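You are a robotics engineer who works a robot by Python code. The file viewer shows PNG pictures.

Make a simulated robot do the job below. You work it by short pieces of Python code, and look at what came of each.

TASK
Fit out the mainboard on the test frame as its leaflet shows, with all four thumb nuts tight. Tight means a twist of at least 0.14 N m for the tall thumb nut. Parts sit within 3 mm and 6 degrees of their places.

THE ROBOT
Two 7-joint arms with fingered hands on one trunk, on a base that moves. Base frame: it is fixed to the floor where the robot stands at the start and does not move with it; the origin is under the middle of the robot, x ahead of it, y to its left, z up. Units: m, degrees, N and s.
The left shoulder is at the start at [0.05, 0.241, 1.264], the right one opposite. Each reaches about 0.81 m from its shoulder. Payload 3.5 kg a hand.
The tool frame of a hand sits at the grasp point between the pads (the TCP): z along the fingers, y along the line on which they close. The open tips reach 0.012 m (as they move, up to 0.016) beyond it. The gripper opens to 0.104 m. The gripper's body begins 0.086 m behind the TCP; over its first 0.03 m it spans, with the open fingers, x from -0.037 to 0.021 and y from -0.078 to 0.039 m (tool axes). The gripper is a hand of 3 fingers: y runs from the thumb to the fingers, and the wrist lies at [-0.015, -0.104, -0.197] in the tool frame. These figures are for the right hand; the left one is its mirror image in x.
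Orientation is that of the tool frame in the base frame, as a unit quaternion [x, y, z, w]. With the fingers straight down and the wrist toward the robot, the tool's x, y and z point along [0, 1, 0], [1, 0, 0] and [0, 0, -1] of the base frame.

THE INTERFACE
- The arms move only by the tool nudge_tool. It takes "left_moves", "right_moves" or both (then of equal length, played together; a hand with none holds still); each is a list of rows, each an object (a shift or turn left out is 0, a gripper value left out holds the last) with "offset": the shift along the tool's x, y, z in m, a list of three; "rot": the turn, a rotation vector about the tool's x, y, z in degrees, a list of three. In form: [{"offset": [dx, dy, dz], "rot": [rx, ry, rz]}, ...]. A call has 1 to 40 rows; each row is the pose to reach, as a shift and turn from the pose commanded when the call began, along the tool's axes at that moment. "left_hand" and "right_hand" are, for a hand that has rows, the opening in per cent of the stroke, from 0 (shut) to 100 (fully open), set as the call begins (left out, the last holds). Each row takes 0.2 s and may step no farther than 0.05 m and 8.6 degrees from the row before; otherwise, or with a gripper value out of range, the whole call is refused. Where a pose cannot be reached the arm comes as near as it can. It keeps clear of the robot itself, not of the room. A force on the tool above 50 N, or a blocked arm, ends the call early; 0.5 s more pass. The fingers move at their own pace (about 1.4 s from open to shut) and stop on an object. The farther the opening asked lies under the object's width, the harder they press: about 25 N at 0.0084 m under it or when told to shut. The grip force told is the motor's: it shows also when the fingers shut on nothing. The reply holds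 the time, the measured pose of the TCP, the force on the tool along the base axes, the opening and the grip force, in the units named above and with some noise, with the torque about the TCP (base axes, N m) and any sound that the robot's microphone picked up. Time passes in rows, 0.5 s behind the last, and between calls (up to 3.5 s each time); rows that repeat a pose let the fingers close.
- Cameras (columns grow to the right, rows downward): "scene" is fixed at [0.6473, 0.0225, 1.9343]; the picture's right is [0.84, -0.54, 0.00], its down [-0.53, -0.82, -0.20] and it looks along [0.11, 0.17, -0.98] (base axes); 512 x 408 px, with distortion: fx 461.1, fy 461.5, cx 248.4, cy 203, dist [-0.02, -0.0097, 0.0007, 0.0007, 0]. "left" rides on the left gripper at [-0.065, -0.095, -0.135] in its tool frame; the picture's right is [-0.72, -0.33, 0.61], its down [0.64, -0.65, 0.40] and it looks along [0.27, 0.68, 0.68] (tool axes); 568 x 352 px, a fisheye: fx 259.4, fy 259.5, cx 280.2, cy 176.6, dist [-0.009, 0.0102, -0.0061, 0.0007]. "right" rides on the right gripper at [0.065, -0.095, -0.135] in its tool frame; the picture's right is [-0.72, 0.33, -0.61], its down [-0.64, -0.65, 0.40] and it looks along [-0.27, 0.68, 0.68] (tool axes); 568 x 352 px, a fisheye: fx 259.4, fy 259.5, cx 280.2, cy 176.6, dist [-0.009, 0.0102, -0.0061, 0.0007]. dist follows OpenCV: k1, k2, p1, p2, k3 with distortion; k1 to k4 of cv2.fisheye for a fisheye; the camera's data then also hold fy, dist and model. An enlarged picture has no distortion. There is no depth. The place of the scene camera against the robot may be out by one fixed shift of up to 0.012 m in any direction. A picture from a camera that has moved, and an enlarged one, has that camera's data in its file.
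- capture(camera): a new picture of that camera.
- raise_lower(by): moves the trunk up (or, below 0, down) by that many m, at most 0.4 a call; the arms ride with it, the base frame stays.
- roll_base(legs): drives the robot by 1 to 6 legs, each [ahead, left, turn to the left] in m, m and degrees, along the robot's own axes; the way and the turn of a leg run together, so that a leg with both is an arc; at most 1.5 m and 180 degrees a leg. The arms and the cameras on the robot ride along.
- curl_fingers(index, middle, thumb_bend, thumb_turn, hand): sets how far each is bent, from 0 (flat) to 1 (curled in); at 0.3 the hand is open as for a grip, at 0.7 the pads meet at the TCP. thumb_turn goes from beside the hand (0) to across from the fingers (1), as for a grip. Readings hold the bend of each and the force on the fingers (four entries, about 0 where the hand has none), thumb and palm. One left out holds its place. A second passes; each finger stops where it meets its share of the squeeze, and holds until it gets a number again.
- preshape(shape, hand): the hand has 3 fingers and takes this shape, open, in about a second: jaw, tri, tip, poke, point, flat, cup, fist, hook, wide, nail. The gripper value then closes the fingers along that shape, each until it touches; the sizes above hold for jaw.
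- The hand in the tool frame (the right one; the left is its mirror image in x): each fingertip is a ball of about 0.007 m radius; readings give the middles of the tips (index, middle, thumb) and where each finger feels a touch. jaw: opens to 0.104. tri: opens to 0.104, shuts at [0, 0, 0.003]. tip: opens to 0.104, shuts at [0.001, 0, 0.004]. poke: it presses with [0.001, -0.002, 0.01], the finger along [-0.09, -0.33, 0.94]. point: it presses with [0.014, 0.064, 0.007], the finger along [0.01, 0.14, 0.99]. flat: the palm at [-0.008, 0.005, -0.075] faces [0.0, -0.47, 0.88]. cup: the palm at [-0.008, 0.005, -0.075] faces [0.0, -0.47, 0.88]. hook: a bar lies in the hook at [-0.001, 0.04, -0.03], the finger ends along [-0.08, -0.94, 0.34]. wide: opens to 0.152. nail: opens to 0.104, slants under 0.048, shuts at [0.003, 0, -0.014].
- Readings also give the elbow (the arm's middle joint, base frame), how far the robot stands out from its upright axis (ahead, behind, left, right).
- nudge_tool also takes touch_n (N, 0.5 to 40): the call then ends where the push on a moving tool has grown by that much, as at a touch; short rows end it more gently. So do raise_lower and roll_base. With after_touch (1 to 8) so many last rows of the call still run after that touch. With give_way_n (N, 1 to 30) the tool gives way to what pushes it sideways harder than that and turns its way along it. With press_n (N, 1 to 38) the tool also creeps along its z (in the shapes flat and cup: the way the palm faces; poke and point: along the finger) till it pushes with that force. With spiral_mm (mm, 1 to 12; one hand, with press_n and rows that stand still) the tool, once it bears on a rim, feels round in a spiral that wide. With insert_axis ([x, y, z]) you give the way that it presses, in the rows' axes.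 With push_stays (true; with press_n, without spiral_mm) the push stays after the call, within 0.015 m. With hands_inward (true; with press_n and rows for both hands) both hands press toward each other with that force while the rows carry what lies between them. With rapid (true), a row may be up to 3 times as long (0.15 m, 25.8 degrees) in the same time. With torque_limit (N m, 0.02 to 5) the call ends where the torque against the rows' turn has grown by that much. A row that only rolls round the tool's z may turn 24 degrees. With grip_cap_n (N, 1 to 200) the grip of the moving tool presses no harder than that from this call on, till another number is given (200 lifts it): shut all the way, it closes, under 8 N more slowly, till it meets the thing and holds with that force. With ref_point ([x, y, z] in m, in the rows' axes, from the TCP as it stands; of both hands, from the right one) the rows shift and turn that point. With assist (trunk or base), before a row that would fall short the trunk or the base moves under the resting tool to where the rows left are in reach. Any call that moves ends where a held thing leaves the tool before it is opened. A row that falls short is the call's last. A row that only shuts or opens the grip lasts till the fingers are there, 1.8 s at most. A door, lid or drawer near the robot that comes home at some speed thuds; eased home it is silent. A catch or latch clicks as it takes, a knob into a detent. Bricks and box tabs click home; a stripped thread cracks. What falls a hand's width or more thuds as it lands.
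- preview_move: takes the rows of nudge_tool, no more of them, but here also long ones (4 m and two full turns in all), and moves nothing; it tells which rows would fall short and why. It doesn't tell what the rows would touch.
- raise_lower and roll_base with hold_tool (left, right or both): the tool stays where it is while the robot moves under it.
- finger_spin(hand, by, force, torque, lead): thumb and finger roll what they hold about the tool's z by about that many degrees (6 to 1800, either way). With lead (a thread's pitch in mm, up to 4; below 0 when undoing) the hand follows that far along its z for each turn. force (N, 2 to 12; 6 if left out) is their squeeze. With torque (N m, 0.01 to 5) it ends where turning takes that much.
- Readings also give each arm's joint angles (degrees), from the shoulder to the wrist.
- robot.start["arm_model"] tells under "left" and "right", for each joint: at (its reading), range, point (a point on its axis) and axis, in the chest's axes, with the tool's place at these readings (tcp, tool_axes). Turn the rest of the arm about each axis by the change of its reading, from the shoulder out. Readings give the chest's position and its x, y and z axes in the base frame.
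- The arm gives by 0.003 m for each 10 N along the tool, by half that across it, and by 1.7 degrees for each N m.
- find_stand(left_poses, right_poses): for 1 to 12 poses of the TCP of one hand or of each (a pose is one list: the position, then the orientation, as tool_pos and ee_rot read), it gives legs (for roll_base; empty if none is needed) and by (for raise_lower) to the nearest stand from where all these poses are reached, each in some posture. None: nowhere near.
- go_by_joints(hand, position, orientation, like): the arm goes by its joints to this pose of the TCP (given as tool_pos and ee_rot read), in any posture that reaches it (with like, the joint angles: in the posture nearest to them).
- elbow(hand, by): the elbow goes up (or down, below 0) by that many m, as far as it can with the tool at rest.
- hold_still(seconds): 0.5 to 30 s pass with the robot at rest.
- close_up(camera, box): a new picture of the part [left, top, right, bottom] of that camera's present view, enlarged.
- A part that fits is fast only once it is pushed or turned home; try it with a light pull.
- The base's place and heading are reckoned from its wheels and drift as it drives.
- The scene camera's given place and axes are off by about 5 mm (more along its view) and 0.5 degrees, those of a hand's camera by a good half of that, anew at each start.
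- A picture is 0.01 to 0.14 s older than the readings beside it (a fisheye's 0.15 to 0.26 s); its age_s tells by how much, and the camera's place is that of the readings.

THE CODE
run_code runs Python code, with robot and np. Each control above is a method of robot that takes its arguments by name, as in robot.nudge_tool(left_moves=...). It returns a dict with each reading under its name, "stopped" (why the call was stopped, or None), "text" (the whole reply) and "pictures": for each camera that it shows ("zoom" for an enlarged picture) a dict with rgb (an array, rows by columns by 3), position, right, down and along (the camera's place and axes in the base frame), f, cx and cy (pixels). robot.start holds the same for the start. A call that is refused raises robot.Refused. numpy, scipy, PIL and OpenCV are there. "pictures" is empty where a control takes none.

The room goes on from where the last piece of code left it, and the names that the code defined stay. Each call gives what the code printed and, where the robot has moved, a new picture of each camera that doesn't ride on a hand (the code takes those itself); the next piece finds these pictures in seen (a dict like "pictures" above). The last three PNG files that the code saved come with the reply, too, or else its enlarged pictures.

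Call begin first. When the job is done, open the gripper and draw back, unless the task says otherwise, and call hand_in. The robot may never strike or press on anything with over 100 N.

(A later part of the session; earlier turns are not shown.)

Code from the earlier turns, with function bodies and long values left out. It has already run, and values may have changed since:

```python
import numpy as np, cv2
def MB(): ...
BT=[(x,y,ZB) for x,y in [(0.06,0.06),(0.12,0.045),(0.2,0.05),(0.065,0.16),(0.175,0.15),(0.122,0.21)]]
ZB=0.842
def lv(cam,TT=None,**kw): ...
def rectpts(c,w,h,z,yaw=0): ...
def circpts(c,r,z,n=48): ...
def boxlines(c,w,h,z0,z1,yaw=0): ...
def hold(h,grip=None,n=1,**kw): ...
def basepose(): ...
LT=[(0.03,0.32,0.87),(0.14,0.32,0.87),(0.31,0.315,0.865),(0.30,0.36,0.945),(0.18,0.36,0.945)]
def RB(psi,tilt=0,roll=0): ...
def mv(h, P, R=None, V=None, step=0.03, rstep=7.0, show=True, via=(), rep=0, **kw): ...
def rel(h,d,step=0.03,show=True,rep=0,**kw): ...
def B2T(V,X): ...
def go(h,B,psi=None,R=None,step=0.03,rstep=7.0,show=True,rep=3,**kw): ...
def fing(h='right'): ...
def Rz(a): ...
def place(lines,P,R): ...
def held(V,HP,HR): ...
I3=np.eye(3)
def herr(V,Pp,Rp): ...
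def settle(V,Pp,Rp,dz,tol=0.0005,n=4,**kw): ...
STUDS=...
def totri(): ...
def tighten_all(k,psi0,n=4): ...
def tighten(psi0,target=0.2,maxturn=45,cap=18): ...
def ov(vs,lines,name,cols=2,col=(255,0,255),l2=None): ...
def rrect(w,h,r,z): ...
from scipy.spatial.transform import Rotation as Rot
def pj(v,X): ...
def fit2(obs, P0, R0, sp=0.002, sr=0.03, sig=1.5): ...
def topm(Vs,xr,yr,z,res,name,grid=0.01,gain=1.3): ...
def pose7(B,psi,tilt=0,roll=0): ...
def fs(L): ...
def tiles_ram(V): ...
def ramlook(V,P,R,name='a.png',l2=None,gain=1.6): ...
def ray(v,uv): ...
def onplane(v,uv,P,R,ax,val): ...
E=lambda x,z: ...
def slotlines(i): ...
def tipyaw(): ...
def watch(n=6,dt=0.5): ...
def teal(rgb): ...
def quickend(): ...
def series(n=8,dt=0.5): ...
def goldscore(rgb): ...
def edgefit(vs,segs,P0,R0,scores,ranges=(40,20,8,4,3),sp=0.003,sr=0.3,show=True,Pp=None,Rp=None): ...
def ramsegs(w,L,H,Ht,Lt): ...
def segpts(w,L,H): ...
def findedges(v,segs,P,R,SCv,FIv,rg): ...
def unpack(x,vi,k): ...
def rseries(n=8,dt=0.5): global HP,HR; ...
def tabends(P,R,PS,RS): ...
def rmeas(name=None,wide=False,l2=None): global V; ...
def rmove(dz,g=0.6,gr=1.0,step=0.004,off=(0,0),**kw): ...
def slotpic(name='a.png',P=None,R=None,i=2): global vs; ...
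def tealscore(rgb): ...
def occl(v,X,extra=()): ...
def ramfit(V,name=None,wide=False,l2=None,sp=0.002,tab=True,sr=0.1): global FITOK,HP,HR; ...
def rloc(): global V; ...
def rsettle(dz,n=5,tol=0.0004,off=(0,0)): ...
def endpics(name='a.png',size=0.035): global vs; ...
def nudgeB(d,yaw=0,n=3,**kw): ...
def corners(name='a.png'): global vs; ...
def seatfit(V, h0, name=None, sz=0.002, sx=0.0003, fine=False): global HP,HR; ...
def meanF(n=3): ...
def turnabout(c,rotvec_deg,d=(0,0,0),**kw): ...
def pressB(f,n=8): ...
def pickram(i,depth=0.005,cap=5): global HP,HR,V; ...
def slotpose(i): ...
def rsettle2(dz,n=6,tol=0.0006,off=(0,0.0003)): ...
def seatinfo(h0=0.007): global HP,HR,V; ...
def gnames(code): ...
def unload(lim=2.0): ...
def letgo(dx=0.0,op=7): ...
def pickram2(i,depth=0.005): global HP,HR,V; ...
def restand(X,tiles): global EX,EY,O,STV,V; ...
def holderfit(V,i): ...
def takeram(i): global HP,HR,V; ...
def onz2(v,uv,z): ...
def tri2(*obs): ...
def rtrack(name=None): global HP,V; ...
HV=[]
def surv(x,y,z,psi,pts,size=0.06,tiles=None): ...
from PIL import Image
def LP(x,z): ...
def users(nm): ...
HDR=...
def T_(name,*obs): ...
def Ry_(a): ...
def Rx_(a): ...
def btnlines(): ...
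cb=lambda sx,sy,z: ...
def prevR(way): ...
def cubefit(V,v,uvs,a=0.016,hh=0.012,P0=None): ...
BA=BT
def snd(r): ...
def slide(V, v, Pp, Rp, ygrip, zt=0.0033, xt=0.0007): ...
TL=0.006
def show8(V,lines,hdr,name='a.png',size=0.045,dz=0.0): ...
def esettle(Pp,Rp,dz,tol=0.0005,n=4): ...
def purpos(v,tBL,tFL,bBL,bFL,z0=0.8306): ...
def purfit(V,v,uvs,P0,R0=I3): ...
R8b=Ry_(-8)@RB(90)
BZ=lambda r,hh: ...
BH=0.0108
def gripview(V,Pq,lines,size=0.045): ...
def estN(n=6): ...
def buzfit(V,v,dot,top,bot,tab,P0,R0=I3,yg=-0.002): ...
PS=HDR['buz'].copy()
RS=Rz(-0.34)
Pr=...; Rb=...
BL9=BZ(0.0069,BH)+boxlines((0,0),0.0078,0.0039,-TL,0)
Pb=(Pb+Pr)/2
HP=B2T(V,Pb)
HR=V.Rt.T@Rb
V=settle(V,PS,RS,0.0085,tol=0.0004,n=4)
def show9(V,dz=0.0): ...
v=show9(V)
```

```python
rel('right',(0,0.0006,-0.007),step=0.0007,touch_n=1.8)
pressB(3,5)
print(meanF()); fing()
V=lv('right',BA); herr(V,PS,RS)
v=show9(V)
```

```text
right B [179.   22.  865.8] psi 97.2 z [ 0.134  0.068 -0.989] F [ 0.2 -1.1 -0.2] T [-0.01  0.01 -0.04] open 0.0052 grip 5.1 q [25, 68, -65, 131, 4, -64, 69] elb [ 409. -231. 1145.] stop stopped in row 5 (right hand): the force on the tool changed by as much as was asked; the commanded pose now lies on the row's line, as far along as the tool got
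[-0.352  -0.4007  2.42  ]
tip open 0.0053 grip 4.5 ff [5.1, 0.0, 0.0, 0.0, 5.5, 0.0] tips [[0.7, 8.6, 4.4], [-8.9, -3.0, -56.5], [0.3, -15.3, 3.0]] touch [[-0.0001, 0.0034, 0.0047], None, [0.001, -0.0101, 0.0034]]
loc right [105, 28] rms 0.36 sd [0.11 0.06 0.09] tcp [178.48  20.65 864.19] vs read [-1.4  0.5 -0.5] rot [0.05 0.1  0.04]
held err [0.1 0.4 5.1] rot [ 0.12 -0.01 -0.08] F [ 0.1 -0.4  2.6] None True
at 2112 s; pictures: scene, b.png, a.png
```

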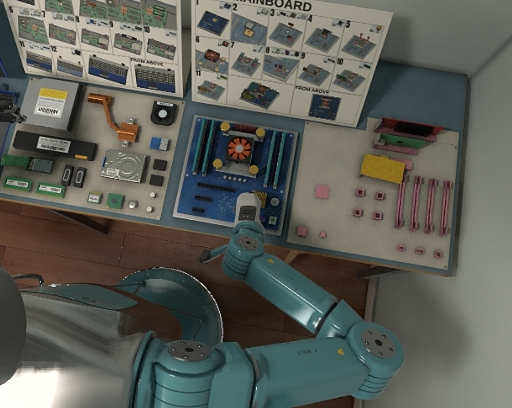

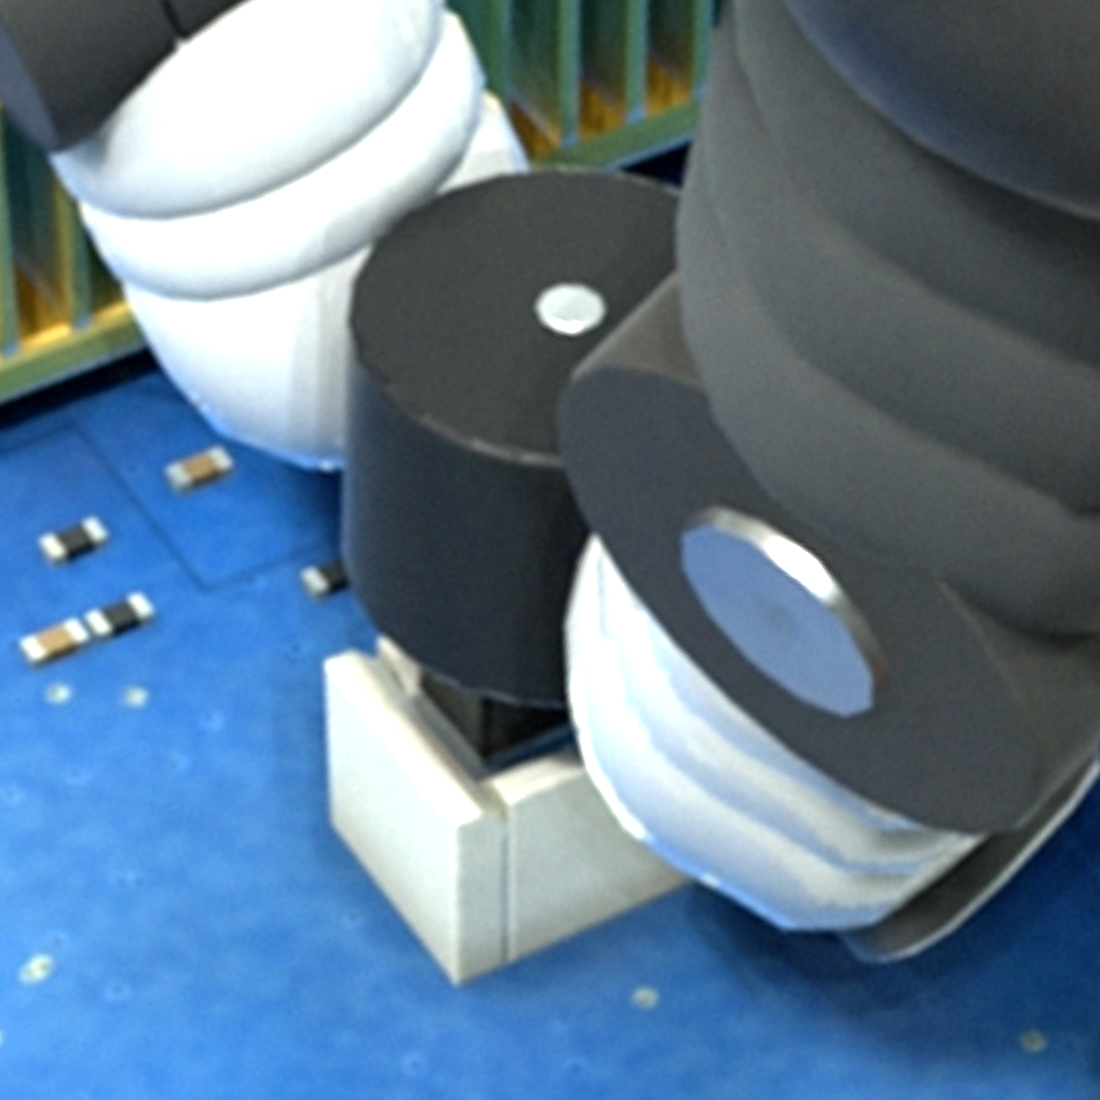

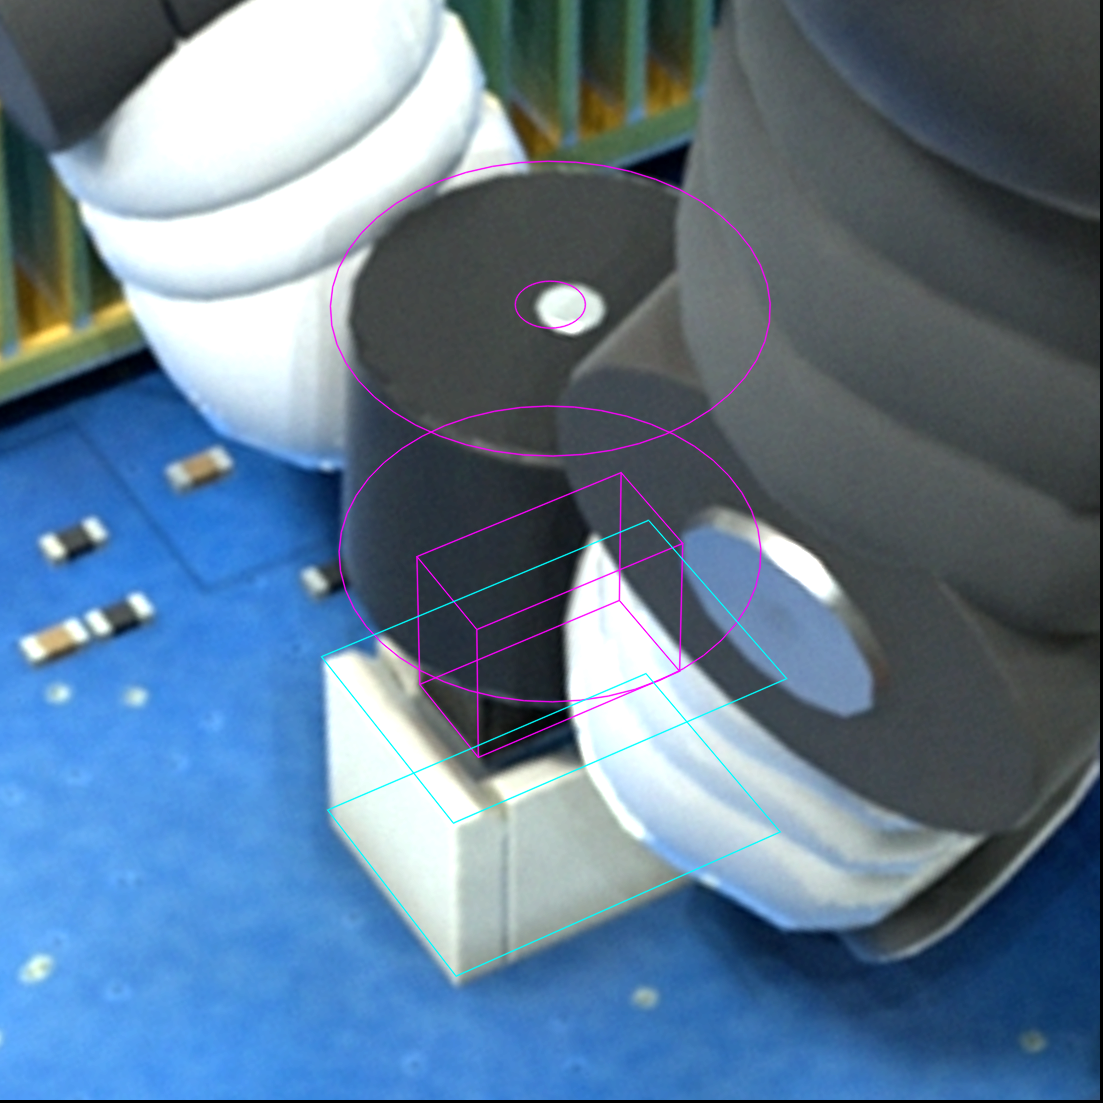

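```python
hold('right',0,3,grip_cap_n=10)
pressB(6,6)
print(meanF()); fing()
V=lv('right',BA); herr(V,PS,RS)
v=show9(V)
```

```text
[-0.5777 -0.9703  5.21  ]
tip open 0.0058 grip 10.8 ff [10.7, 0.0, 0.0, 0.0, 11.5, 0.0] tips [[0.7, 8.6, 4.4], [-9.8, -2.1, -58.2], [0.4, -13.2, 2.8]] touch [[0.0, 0.0046, 0.005], None, [0.0008, -0.0091, 0.0036]]
loc right [84, 25] rms 0.20 sd [0.11 0.05 0.09] tcp [178.71  20.88 862.7 ] vs read [-0.4 -1.4 -0.9] rot [-0.07 -0.09  0.1 ]
held err [0.36 0.62 3.61] rot [ 0.11 -0.17 -0.04] F [-0.7 -0.8  4.6] None True
at 2115 s; pictures: scene, b.png, a.png
```

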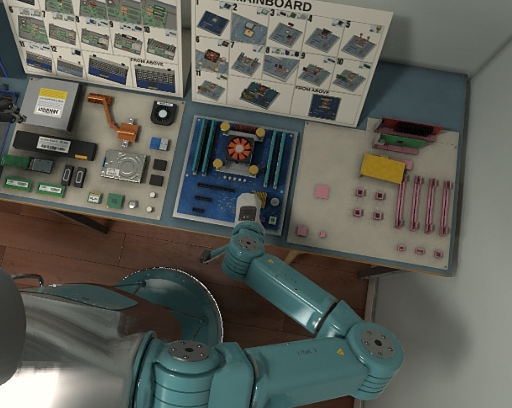

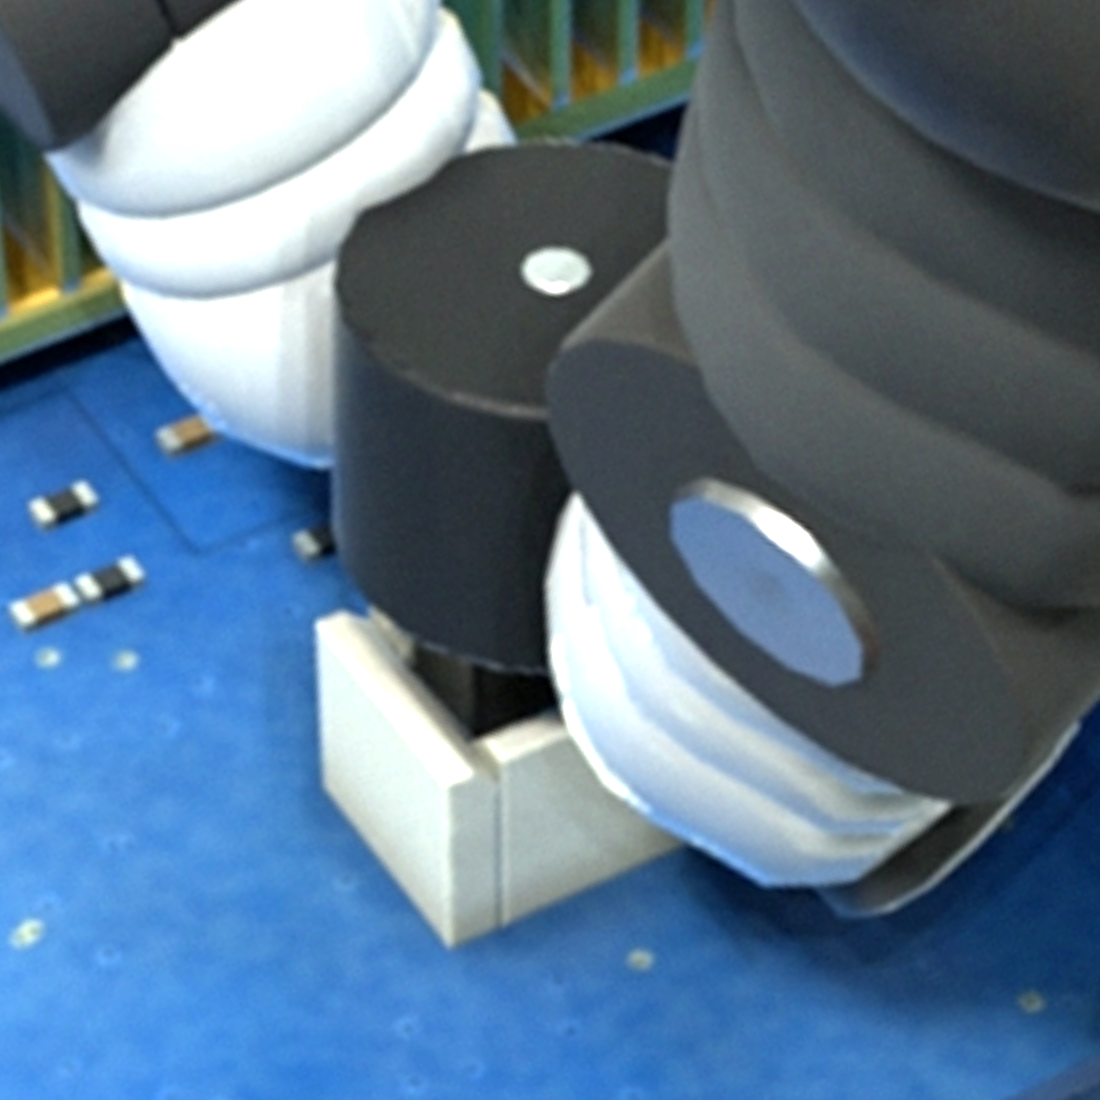

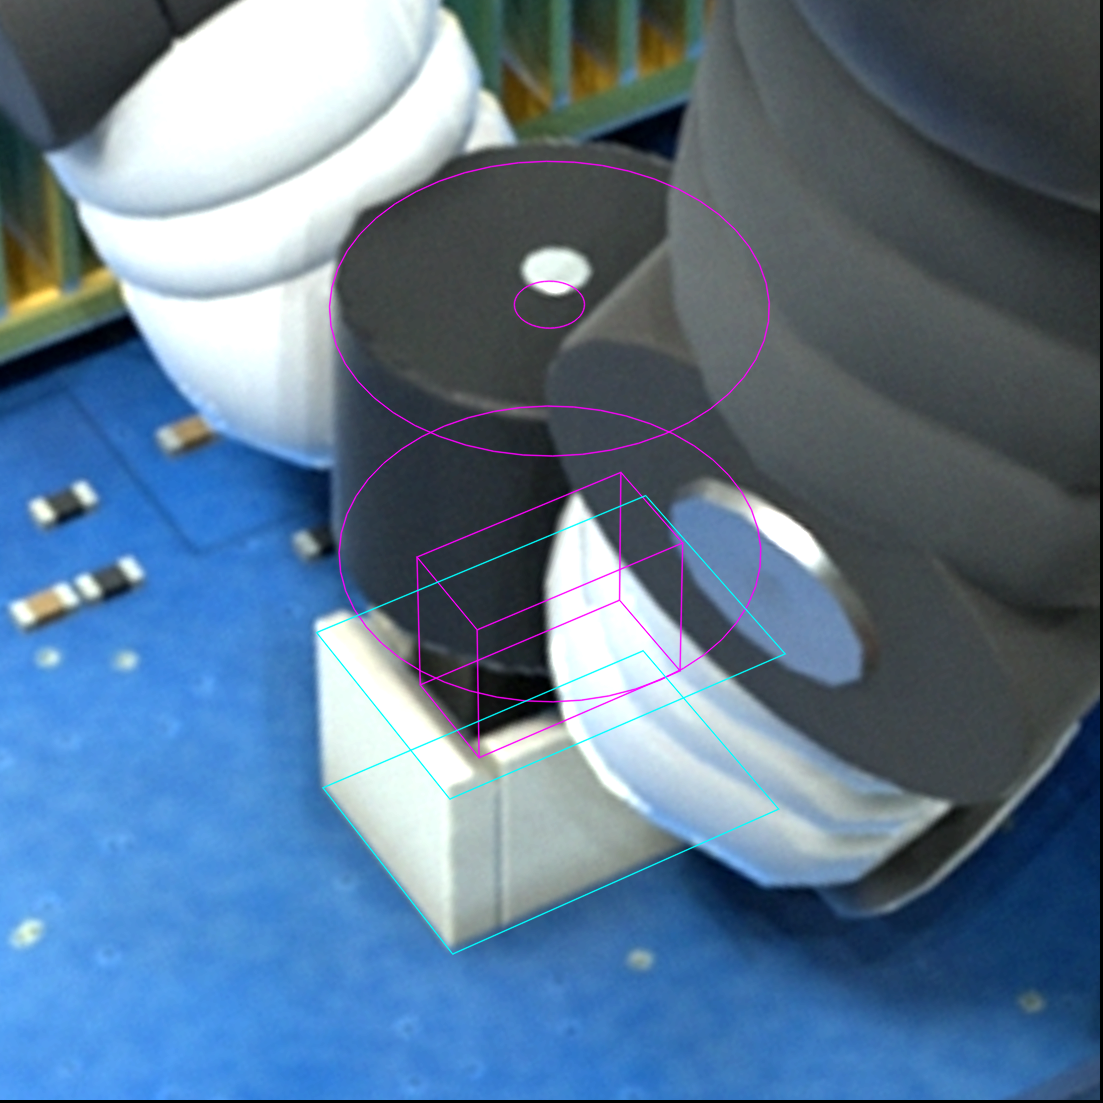

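```python
nudgeB([-0.0004,-0.001,0])
hold('right',0,3,grip_cap_n=15)
pressB(11,7)
print(meanF()); fing()
V=lv('right',BA); herr(V,PS,RS)
v=show9(V)
```

```text
>> heard: snap
[ 0.9584 -1.4125  9.87  ]
tip open 0.0063 grip 15.3 ff [14.5, 0.0, 0.0, 0.0, 16.2, 0.1] tips [[2.2, 9.2, 3.8], [-8.3, -3.0, -59.0], [1.0, -15.0, 3.4]] touch [[0.0018, 0.0049, 0.0038], None, [0.0011, -0.0088, 0.0039]]
loc right [100, 32] rms 0.22 sd [0.09 0.05 0.08] tcp [178.66  20.69 857.74] vs read [-1.2 -0.2  0.3] rot [-0.02  0.02  0.13]
held err [ 0.32  0.46 -1.35] rot [ 0.26 -0.23 -0.01] F [ 1.  -1.5  9.2] None True
at 2119 s; pictures: scene, b.png, a.png
```

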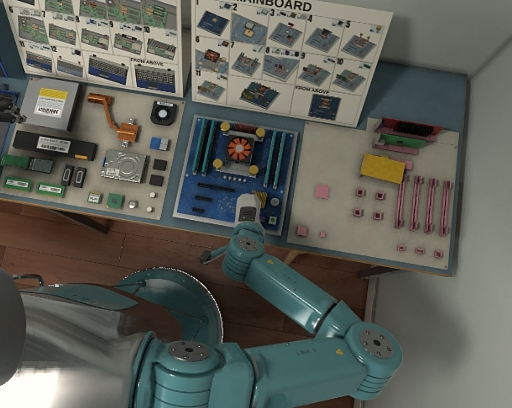

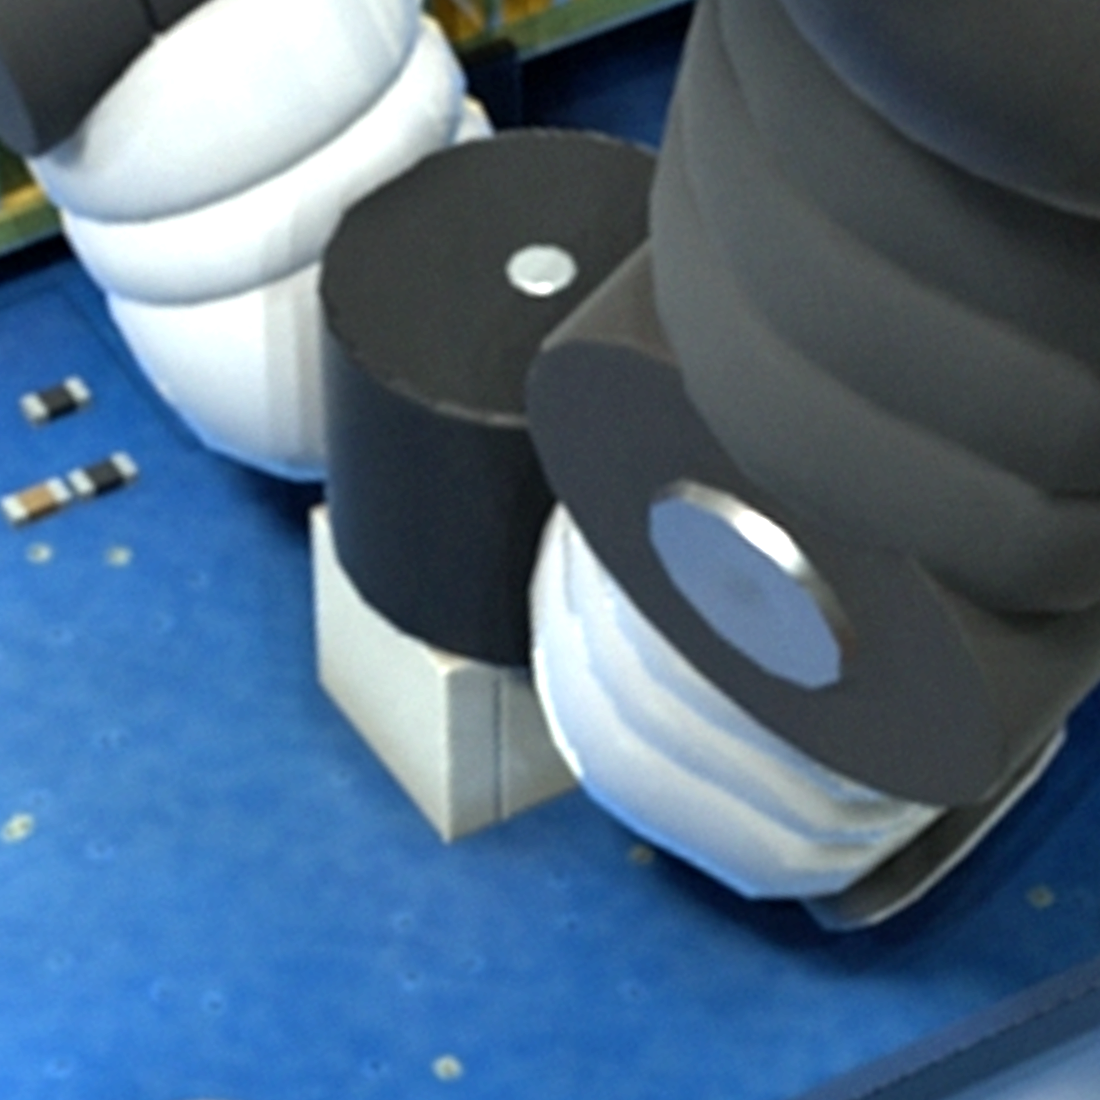

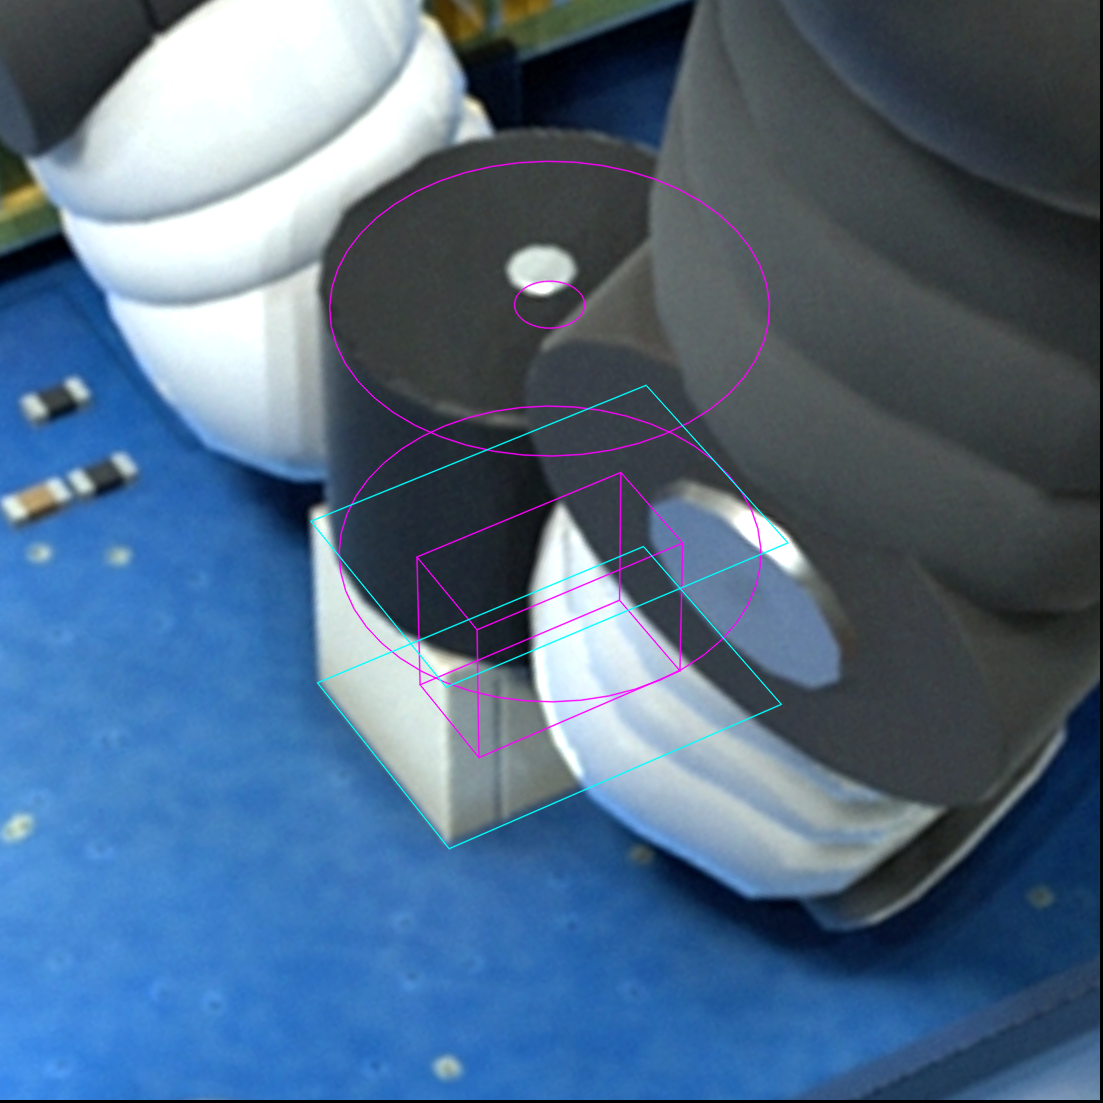

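```python
unload(); hold('right',0,3,grip_cap_n=2)
rel('right',(0,-0.001,0.004),step=0.001,rep=1,touch_n=5); fing()
hold('right',17,3); fing()
rel('right',(0,-0.002,0.04),step=0.006,rep=2)
V=lv('right',BT); V8z=V
vh=V.look(PS+[0.012,0,0.008],0.07,None,n=1100,gain=1.7)
ov([vh],place(BZ(0.0069,BH),PS,RS),'a.png',cols=1)
```

```text
F [ 0.7 -1.4  9.7]
F [-0.4  0.6  4.7]
F [-0.   0.9  4.8]
F [0.1 2.3 0.6]
right B [179.5  20.6 860.1] psi 97.2 z [ 0.134  0.068 -0.989] F [-1.1  1.3 -2.6] T [-0.01  0.01 -0.03] open 0.0088 grip 2.0 q [24, 68, -64, 130, 3, -63, 69] elb [ 408. -231. 1143.] stop None
tip open 0.0088 grip 2.0 ff [3.5, 0.1, 0.0, 0.0, 1.8, 0.1] tips [[0.2, 11.4, 4.3], [-8.5, -4.0, -52.0], [0.4, -15.4, 3.1]] touch [[0.0008, 0.0051, 0.005], None, [0.0011, -0.0074, 0.0028]]
tip open 0.0188 grip 0.2 ff [0.0, 0.0, 0.0, 0.1, 0.0, 0.0] tips [[-0.1, 16.2, 3.9], [-8.4, -4.6, -47.4], [-0.4, -16.8, 2.8]] touch None
right B [178.9  17.6 901.3] psi 97.2 z [ 0.134  0.068 -0.989] F [-0.2 -0.7  0.7] T [-0.   -0.01 -0.02] open 0.0188 grip 0.0 q [27, 71, -62, 137, 9, -67, 67] elb [ 420. -234. 1164.] stop None
loc right [135, 33] rms 0.40 sd [0.14 0.06 0.1 ] tcp [179.68  16.86 901.04] vs read [ 0.   0.1 -0.4] rot [0.   0.13 0.04]
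at 2130 s; pictures: scene, a.png
```

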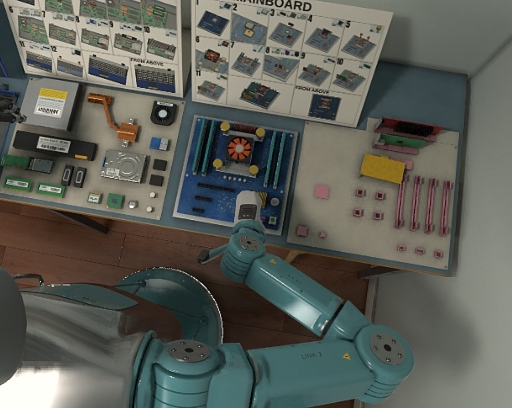

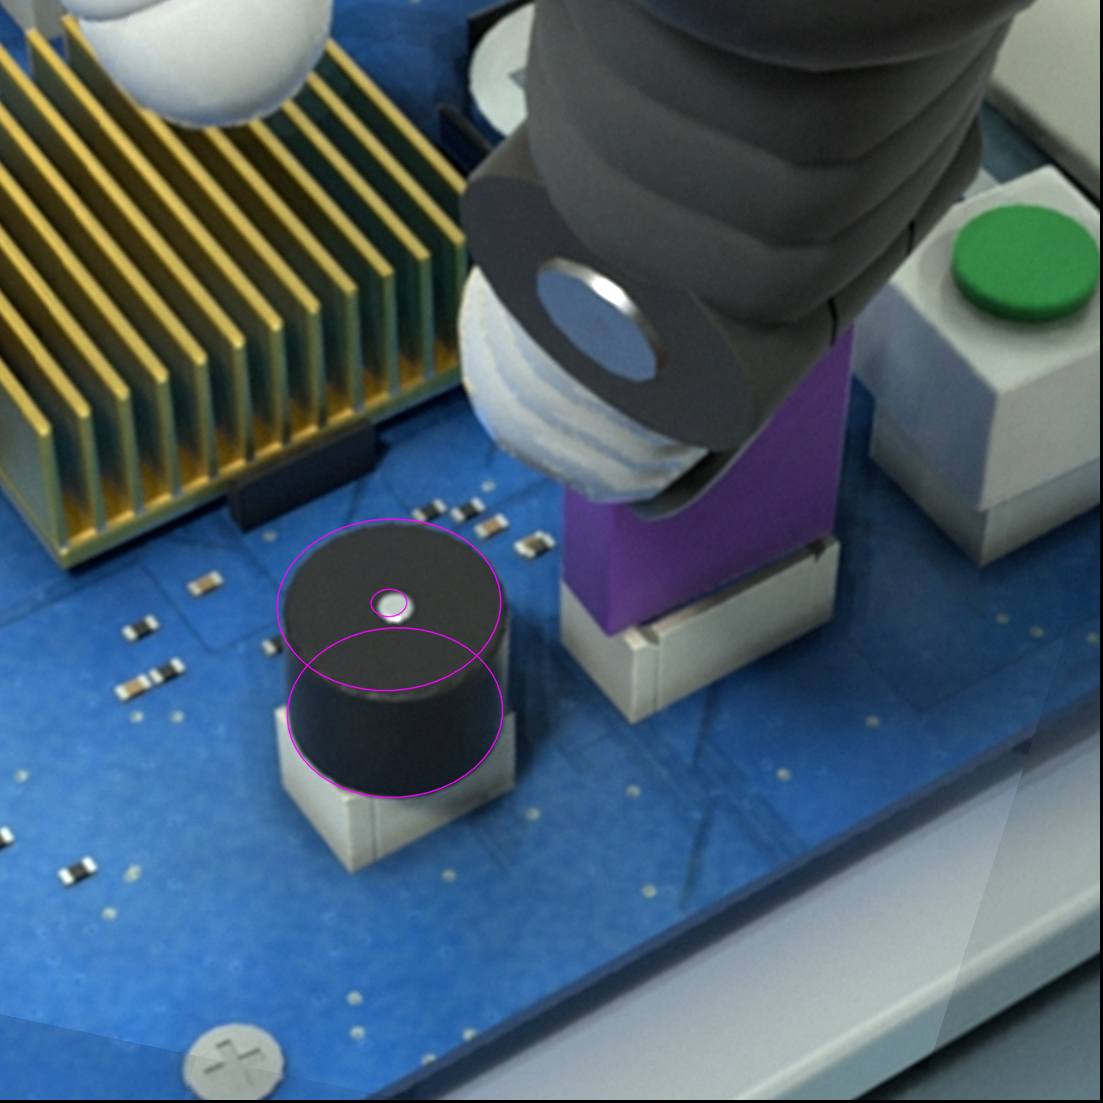

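```python
mv('right',np.array([0.19,0.03,0.96]),RB(80),step=0.02,rep=0)
robot.preshape(shape='jaw',hand='right'); hold('right',60,1)
ims=[]
for v_ in HV:
    print(np.round(v_.P*1000,1))
    ims.append(v_.top((0.025,0.140),(0.0,0.09),ZB+0.008,0.000115,None,0.005))
Image.fromarray(np.vstack(ims).astype(np.uint8)).save('a.png')
HV[0].look(np.array([0.07,0.045,0.848]),0.12,'b.png',n=1200,gain=2.5,grab=False);
```

```text
right B [190.6  29.3 963. ] psi 79.9 z [-0.007  0.002 -1.   ] F [ 1.6 -0.7 -0.4] T [-0.02 -0.03 -0.04] open 0.0188 grip 0.1 q [33, 74, -52, 141, 27, -77, 78] elb [ 421. -227. 1186.] stop None
[133.3 119.5 970. ]
[138.3  46.9 971.3]
at 2133 s; pictures: scene, a.png, b.png
```

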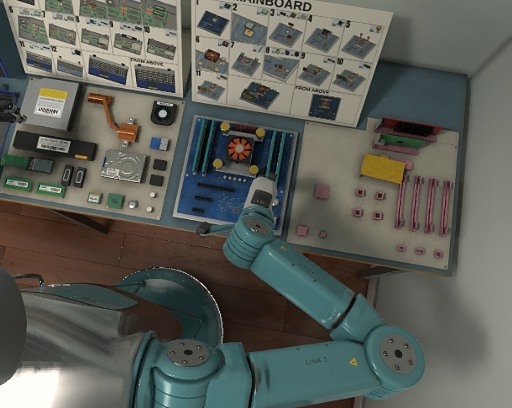

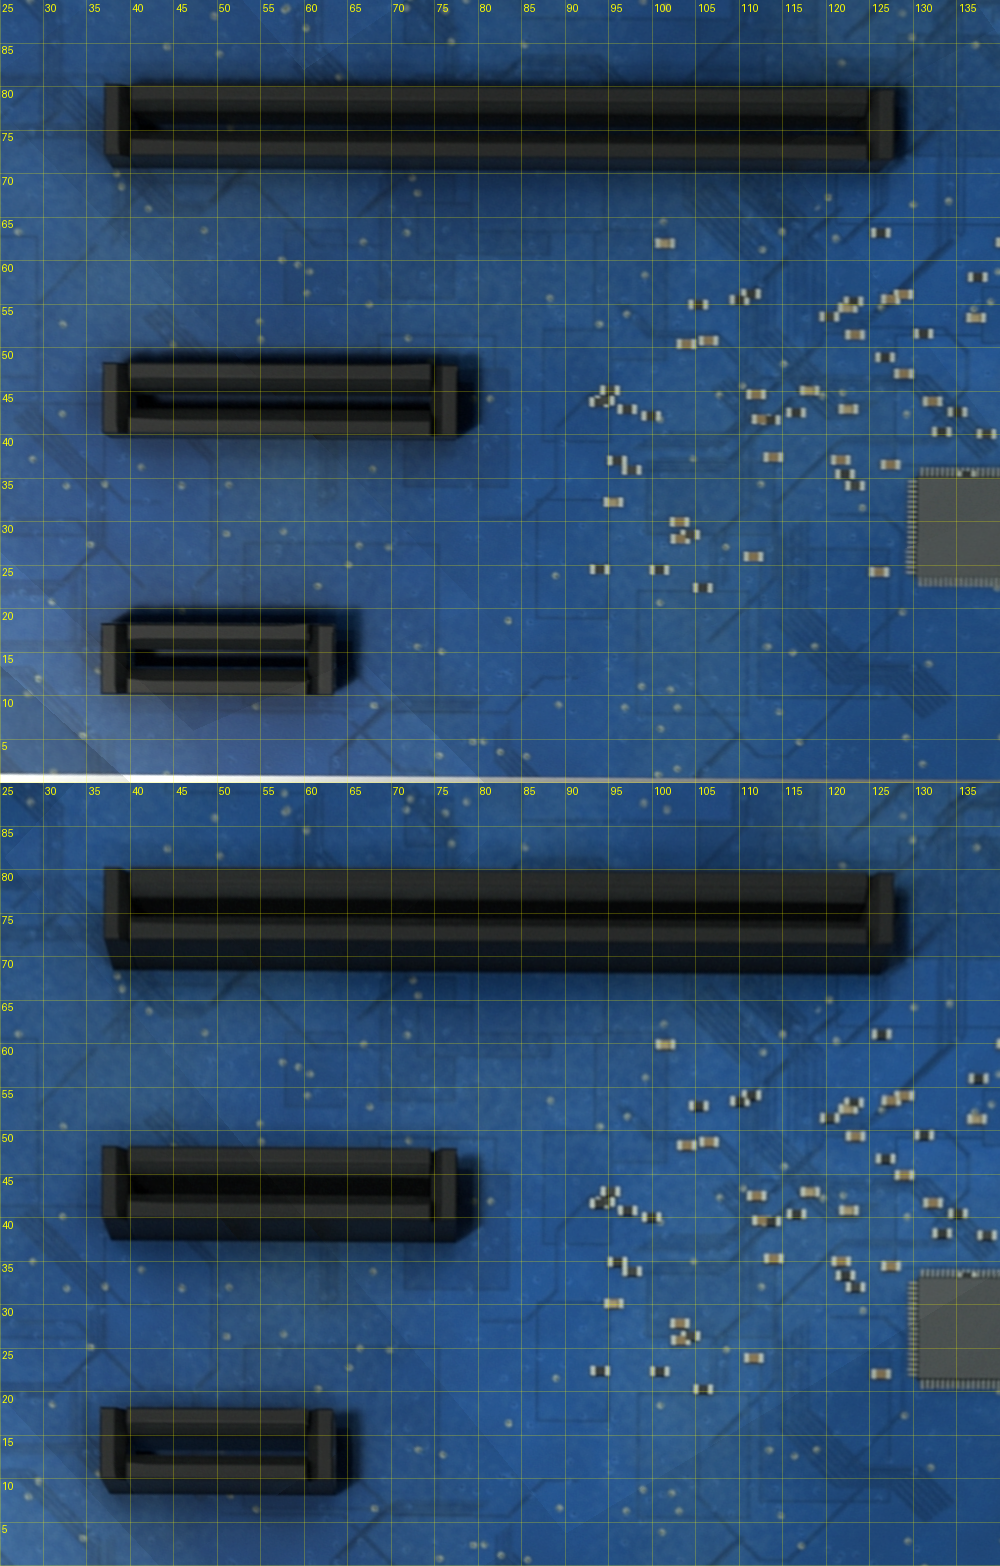

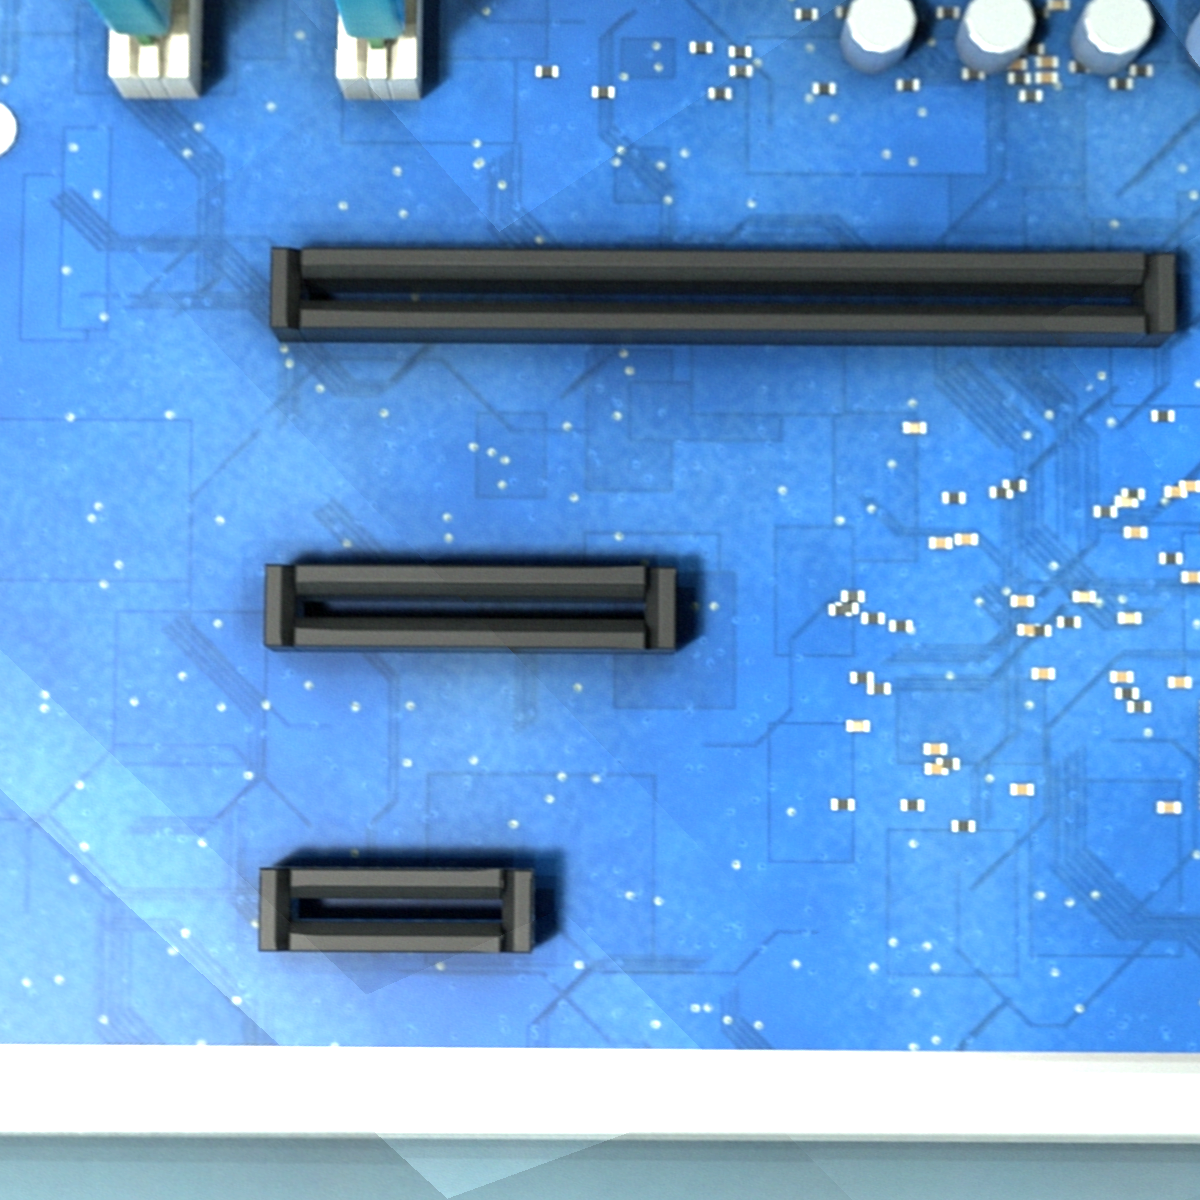

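```python
rows=[]
for v_ in HV:
    ims=[]
    for (x0,y0) in [(0.034,0.069),(0.118,0.069),(0.034,0.037),(0.068,0.037),(0.034,0.007),(0.054,0.007)]:
        ims.append(v_.top((x0,x0+0.012),(y0,y0+0.014),ZB+0.008,0.00004,None,0.002,gain=3.0)[:350,:300])
    rows.append(np.hstack(ims))
Image.fromarray(np.vstack(rows).astype(np.uint8)).save('a.png')
```

```text
at 2133 s; pictures: a.png
```

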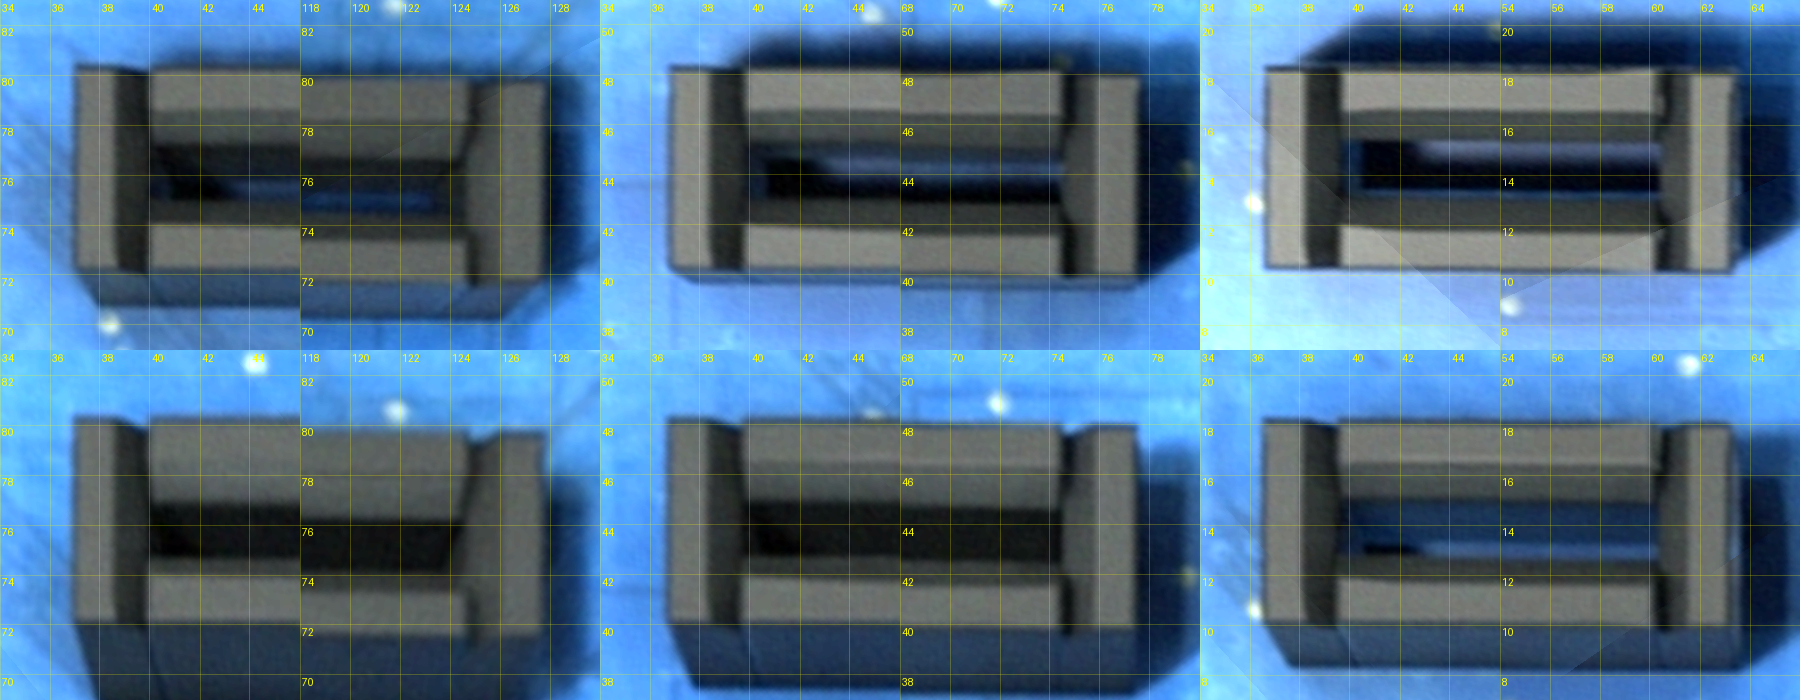

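```python
CSL={'red':np.array([0.08235,0.0760,ZB+0.008]),'green':np.array([0.0571,0.04412,ZB+0.008]),'yellow':np.array([0.04993,0.01417,ZB+0.008])}
print(STUDS)
print(basepose())
print(fs([((0.524,0.304,0.88),(90,)),((0.524,0.304,0.95),(90,)),((0.50,0.26,0.88),(90,)),((0.45,0.1,0.96),(90,))]))
print(prevR([((0.4,0.1,0.97),RB(90)),((0.524,0.304,0.97),RB(90)),((0.524,0.304,0.88),RB(90))]))
```

```text
{'FL': array([0.0798, 0.1212, 0.864 ]), 'FR': array([0.164 , 0.1212, 0.864 ]), 'BR': array([0.164 , 0.2135, 0.864 ]), 'BL': array([0.0798, 0.2135, 0.864 ])}
(array([-0.1006, -0.3411]), np.float64(90.14118949360292))
legs: [[0.15, -0.15, 0.0]]
by: 0.0
None
right hand would fall short: row 2, 3 (row 2: the arm is stretched; short by 0.061 m and 0.0 degrees; the last pose is in reach with the trunk moved by -0.25 m; with assist the robot looks for a place from which the rows are in reach)
right fingertips at the last pose, as now bent (base frame): [[1.219, 0.19, 0.874], [1.232, 0.179, 0.874], [1.172, 0.13, 0.875]]
at 2133 s; pictures: scene
```

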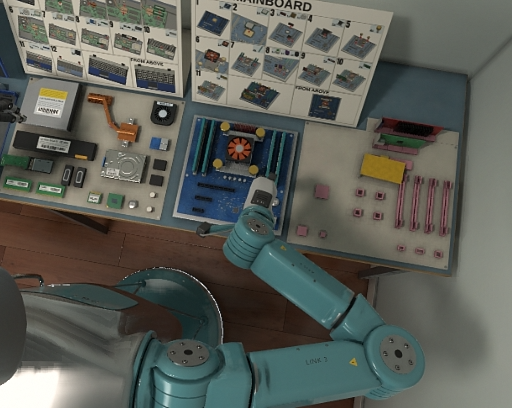

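```python
go('right',(0.13,0.08,1.0),75,rep=1)
restand(0.06,BT+LT[:5])
print(basepose())
print(prevR([((0.4,0.2,0.98),RB(80)),((0.524,0.304,0.97),RB(90)),((0.524,0.304,0.88),RB(90))]))
```

```text
right B [ 129.4   81.  1001.4] psi 75.3 z [ 0.002  0.    -1.   ] F [-0.8 -0.   0.6] T [ 0.04 -0.    0.  ] open 0.062 grip 0.0 q [47, 52, -53, 134, 30, -99, 76] elb [ 365. -141. 1134.] stop None
base (array([ 0.0576, -0.3439]), np.float64(90.14118949360292)) None
loc right [260, 357] rms 0.16 sd [0.08 0.08 0.1 ] tcp [ 289.85   79.43 1001.27] vs read [-1.5  0.4 -0.6] rot [-0.06  0.06  0.31]
frame moved [1.1 1.1] -0.31 resid [[-0.0, 0.0, -0.6]]
loc right [298, 380] rms 0.17 sd [0.07 0.08 0.1 ] tcp [ 289.89   79.51 1001.26] vs read [ 0.   0.1 -0.7] rot [-0.07  0.07  0.01]
right B [ 289.1   80.1 1001. ] psi 75.3 z [ 0.  0. -1.] F [-0.   0.8 -0.3] T [-0.01 -0.02  0.01] open 0.062 grip 0.0 q [47, 52, -53, 134, 30, -99, 76] elb [ 522. -144. 1137.] stop None
(array([ 0.0588, -0.3449]), np.float64(90.44649493798536))
every row is in reach
right fingertips at the last pose, as now bent (base frame): [[1.219, 0.188, 0.875], [1.232, 0.177, 0.875], [1.171, 0.127, 0.876]]
at 2137 s; pictures: scene, 5911_zoom.png, 5912_zoom.png, 5913_zoom.png
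```

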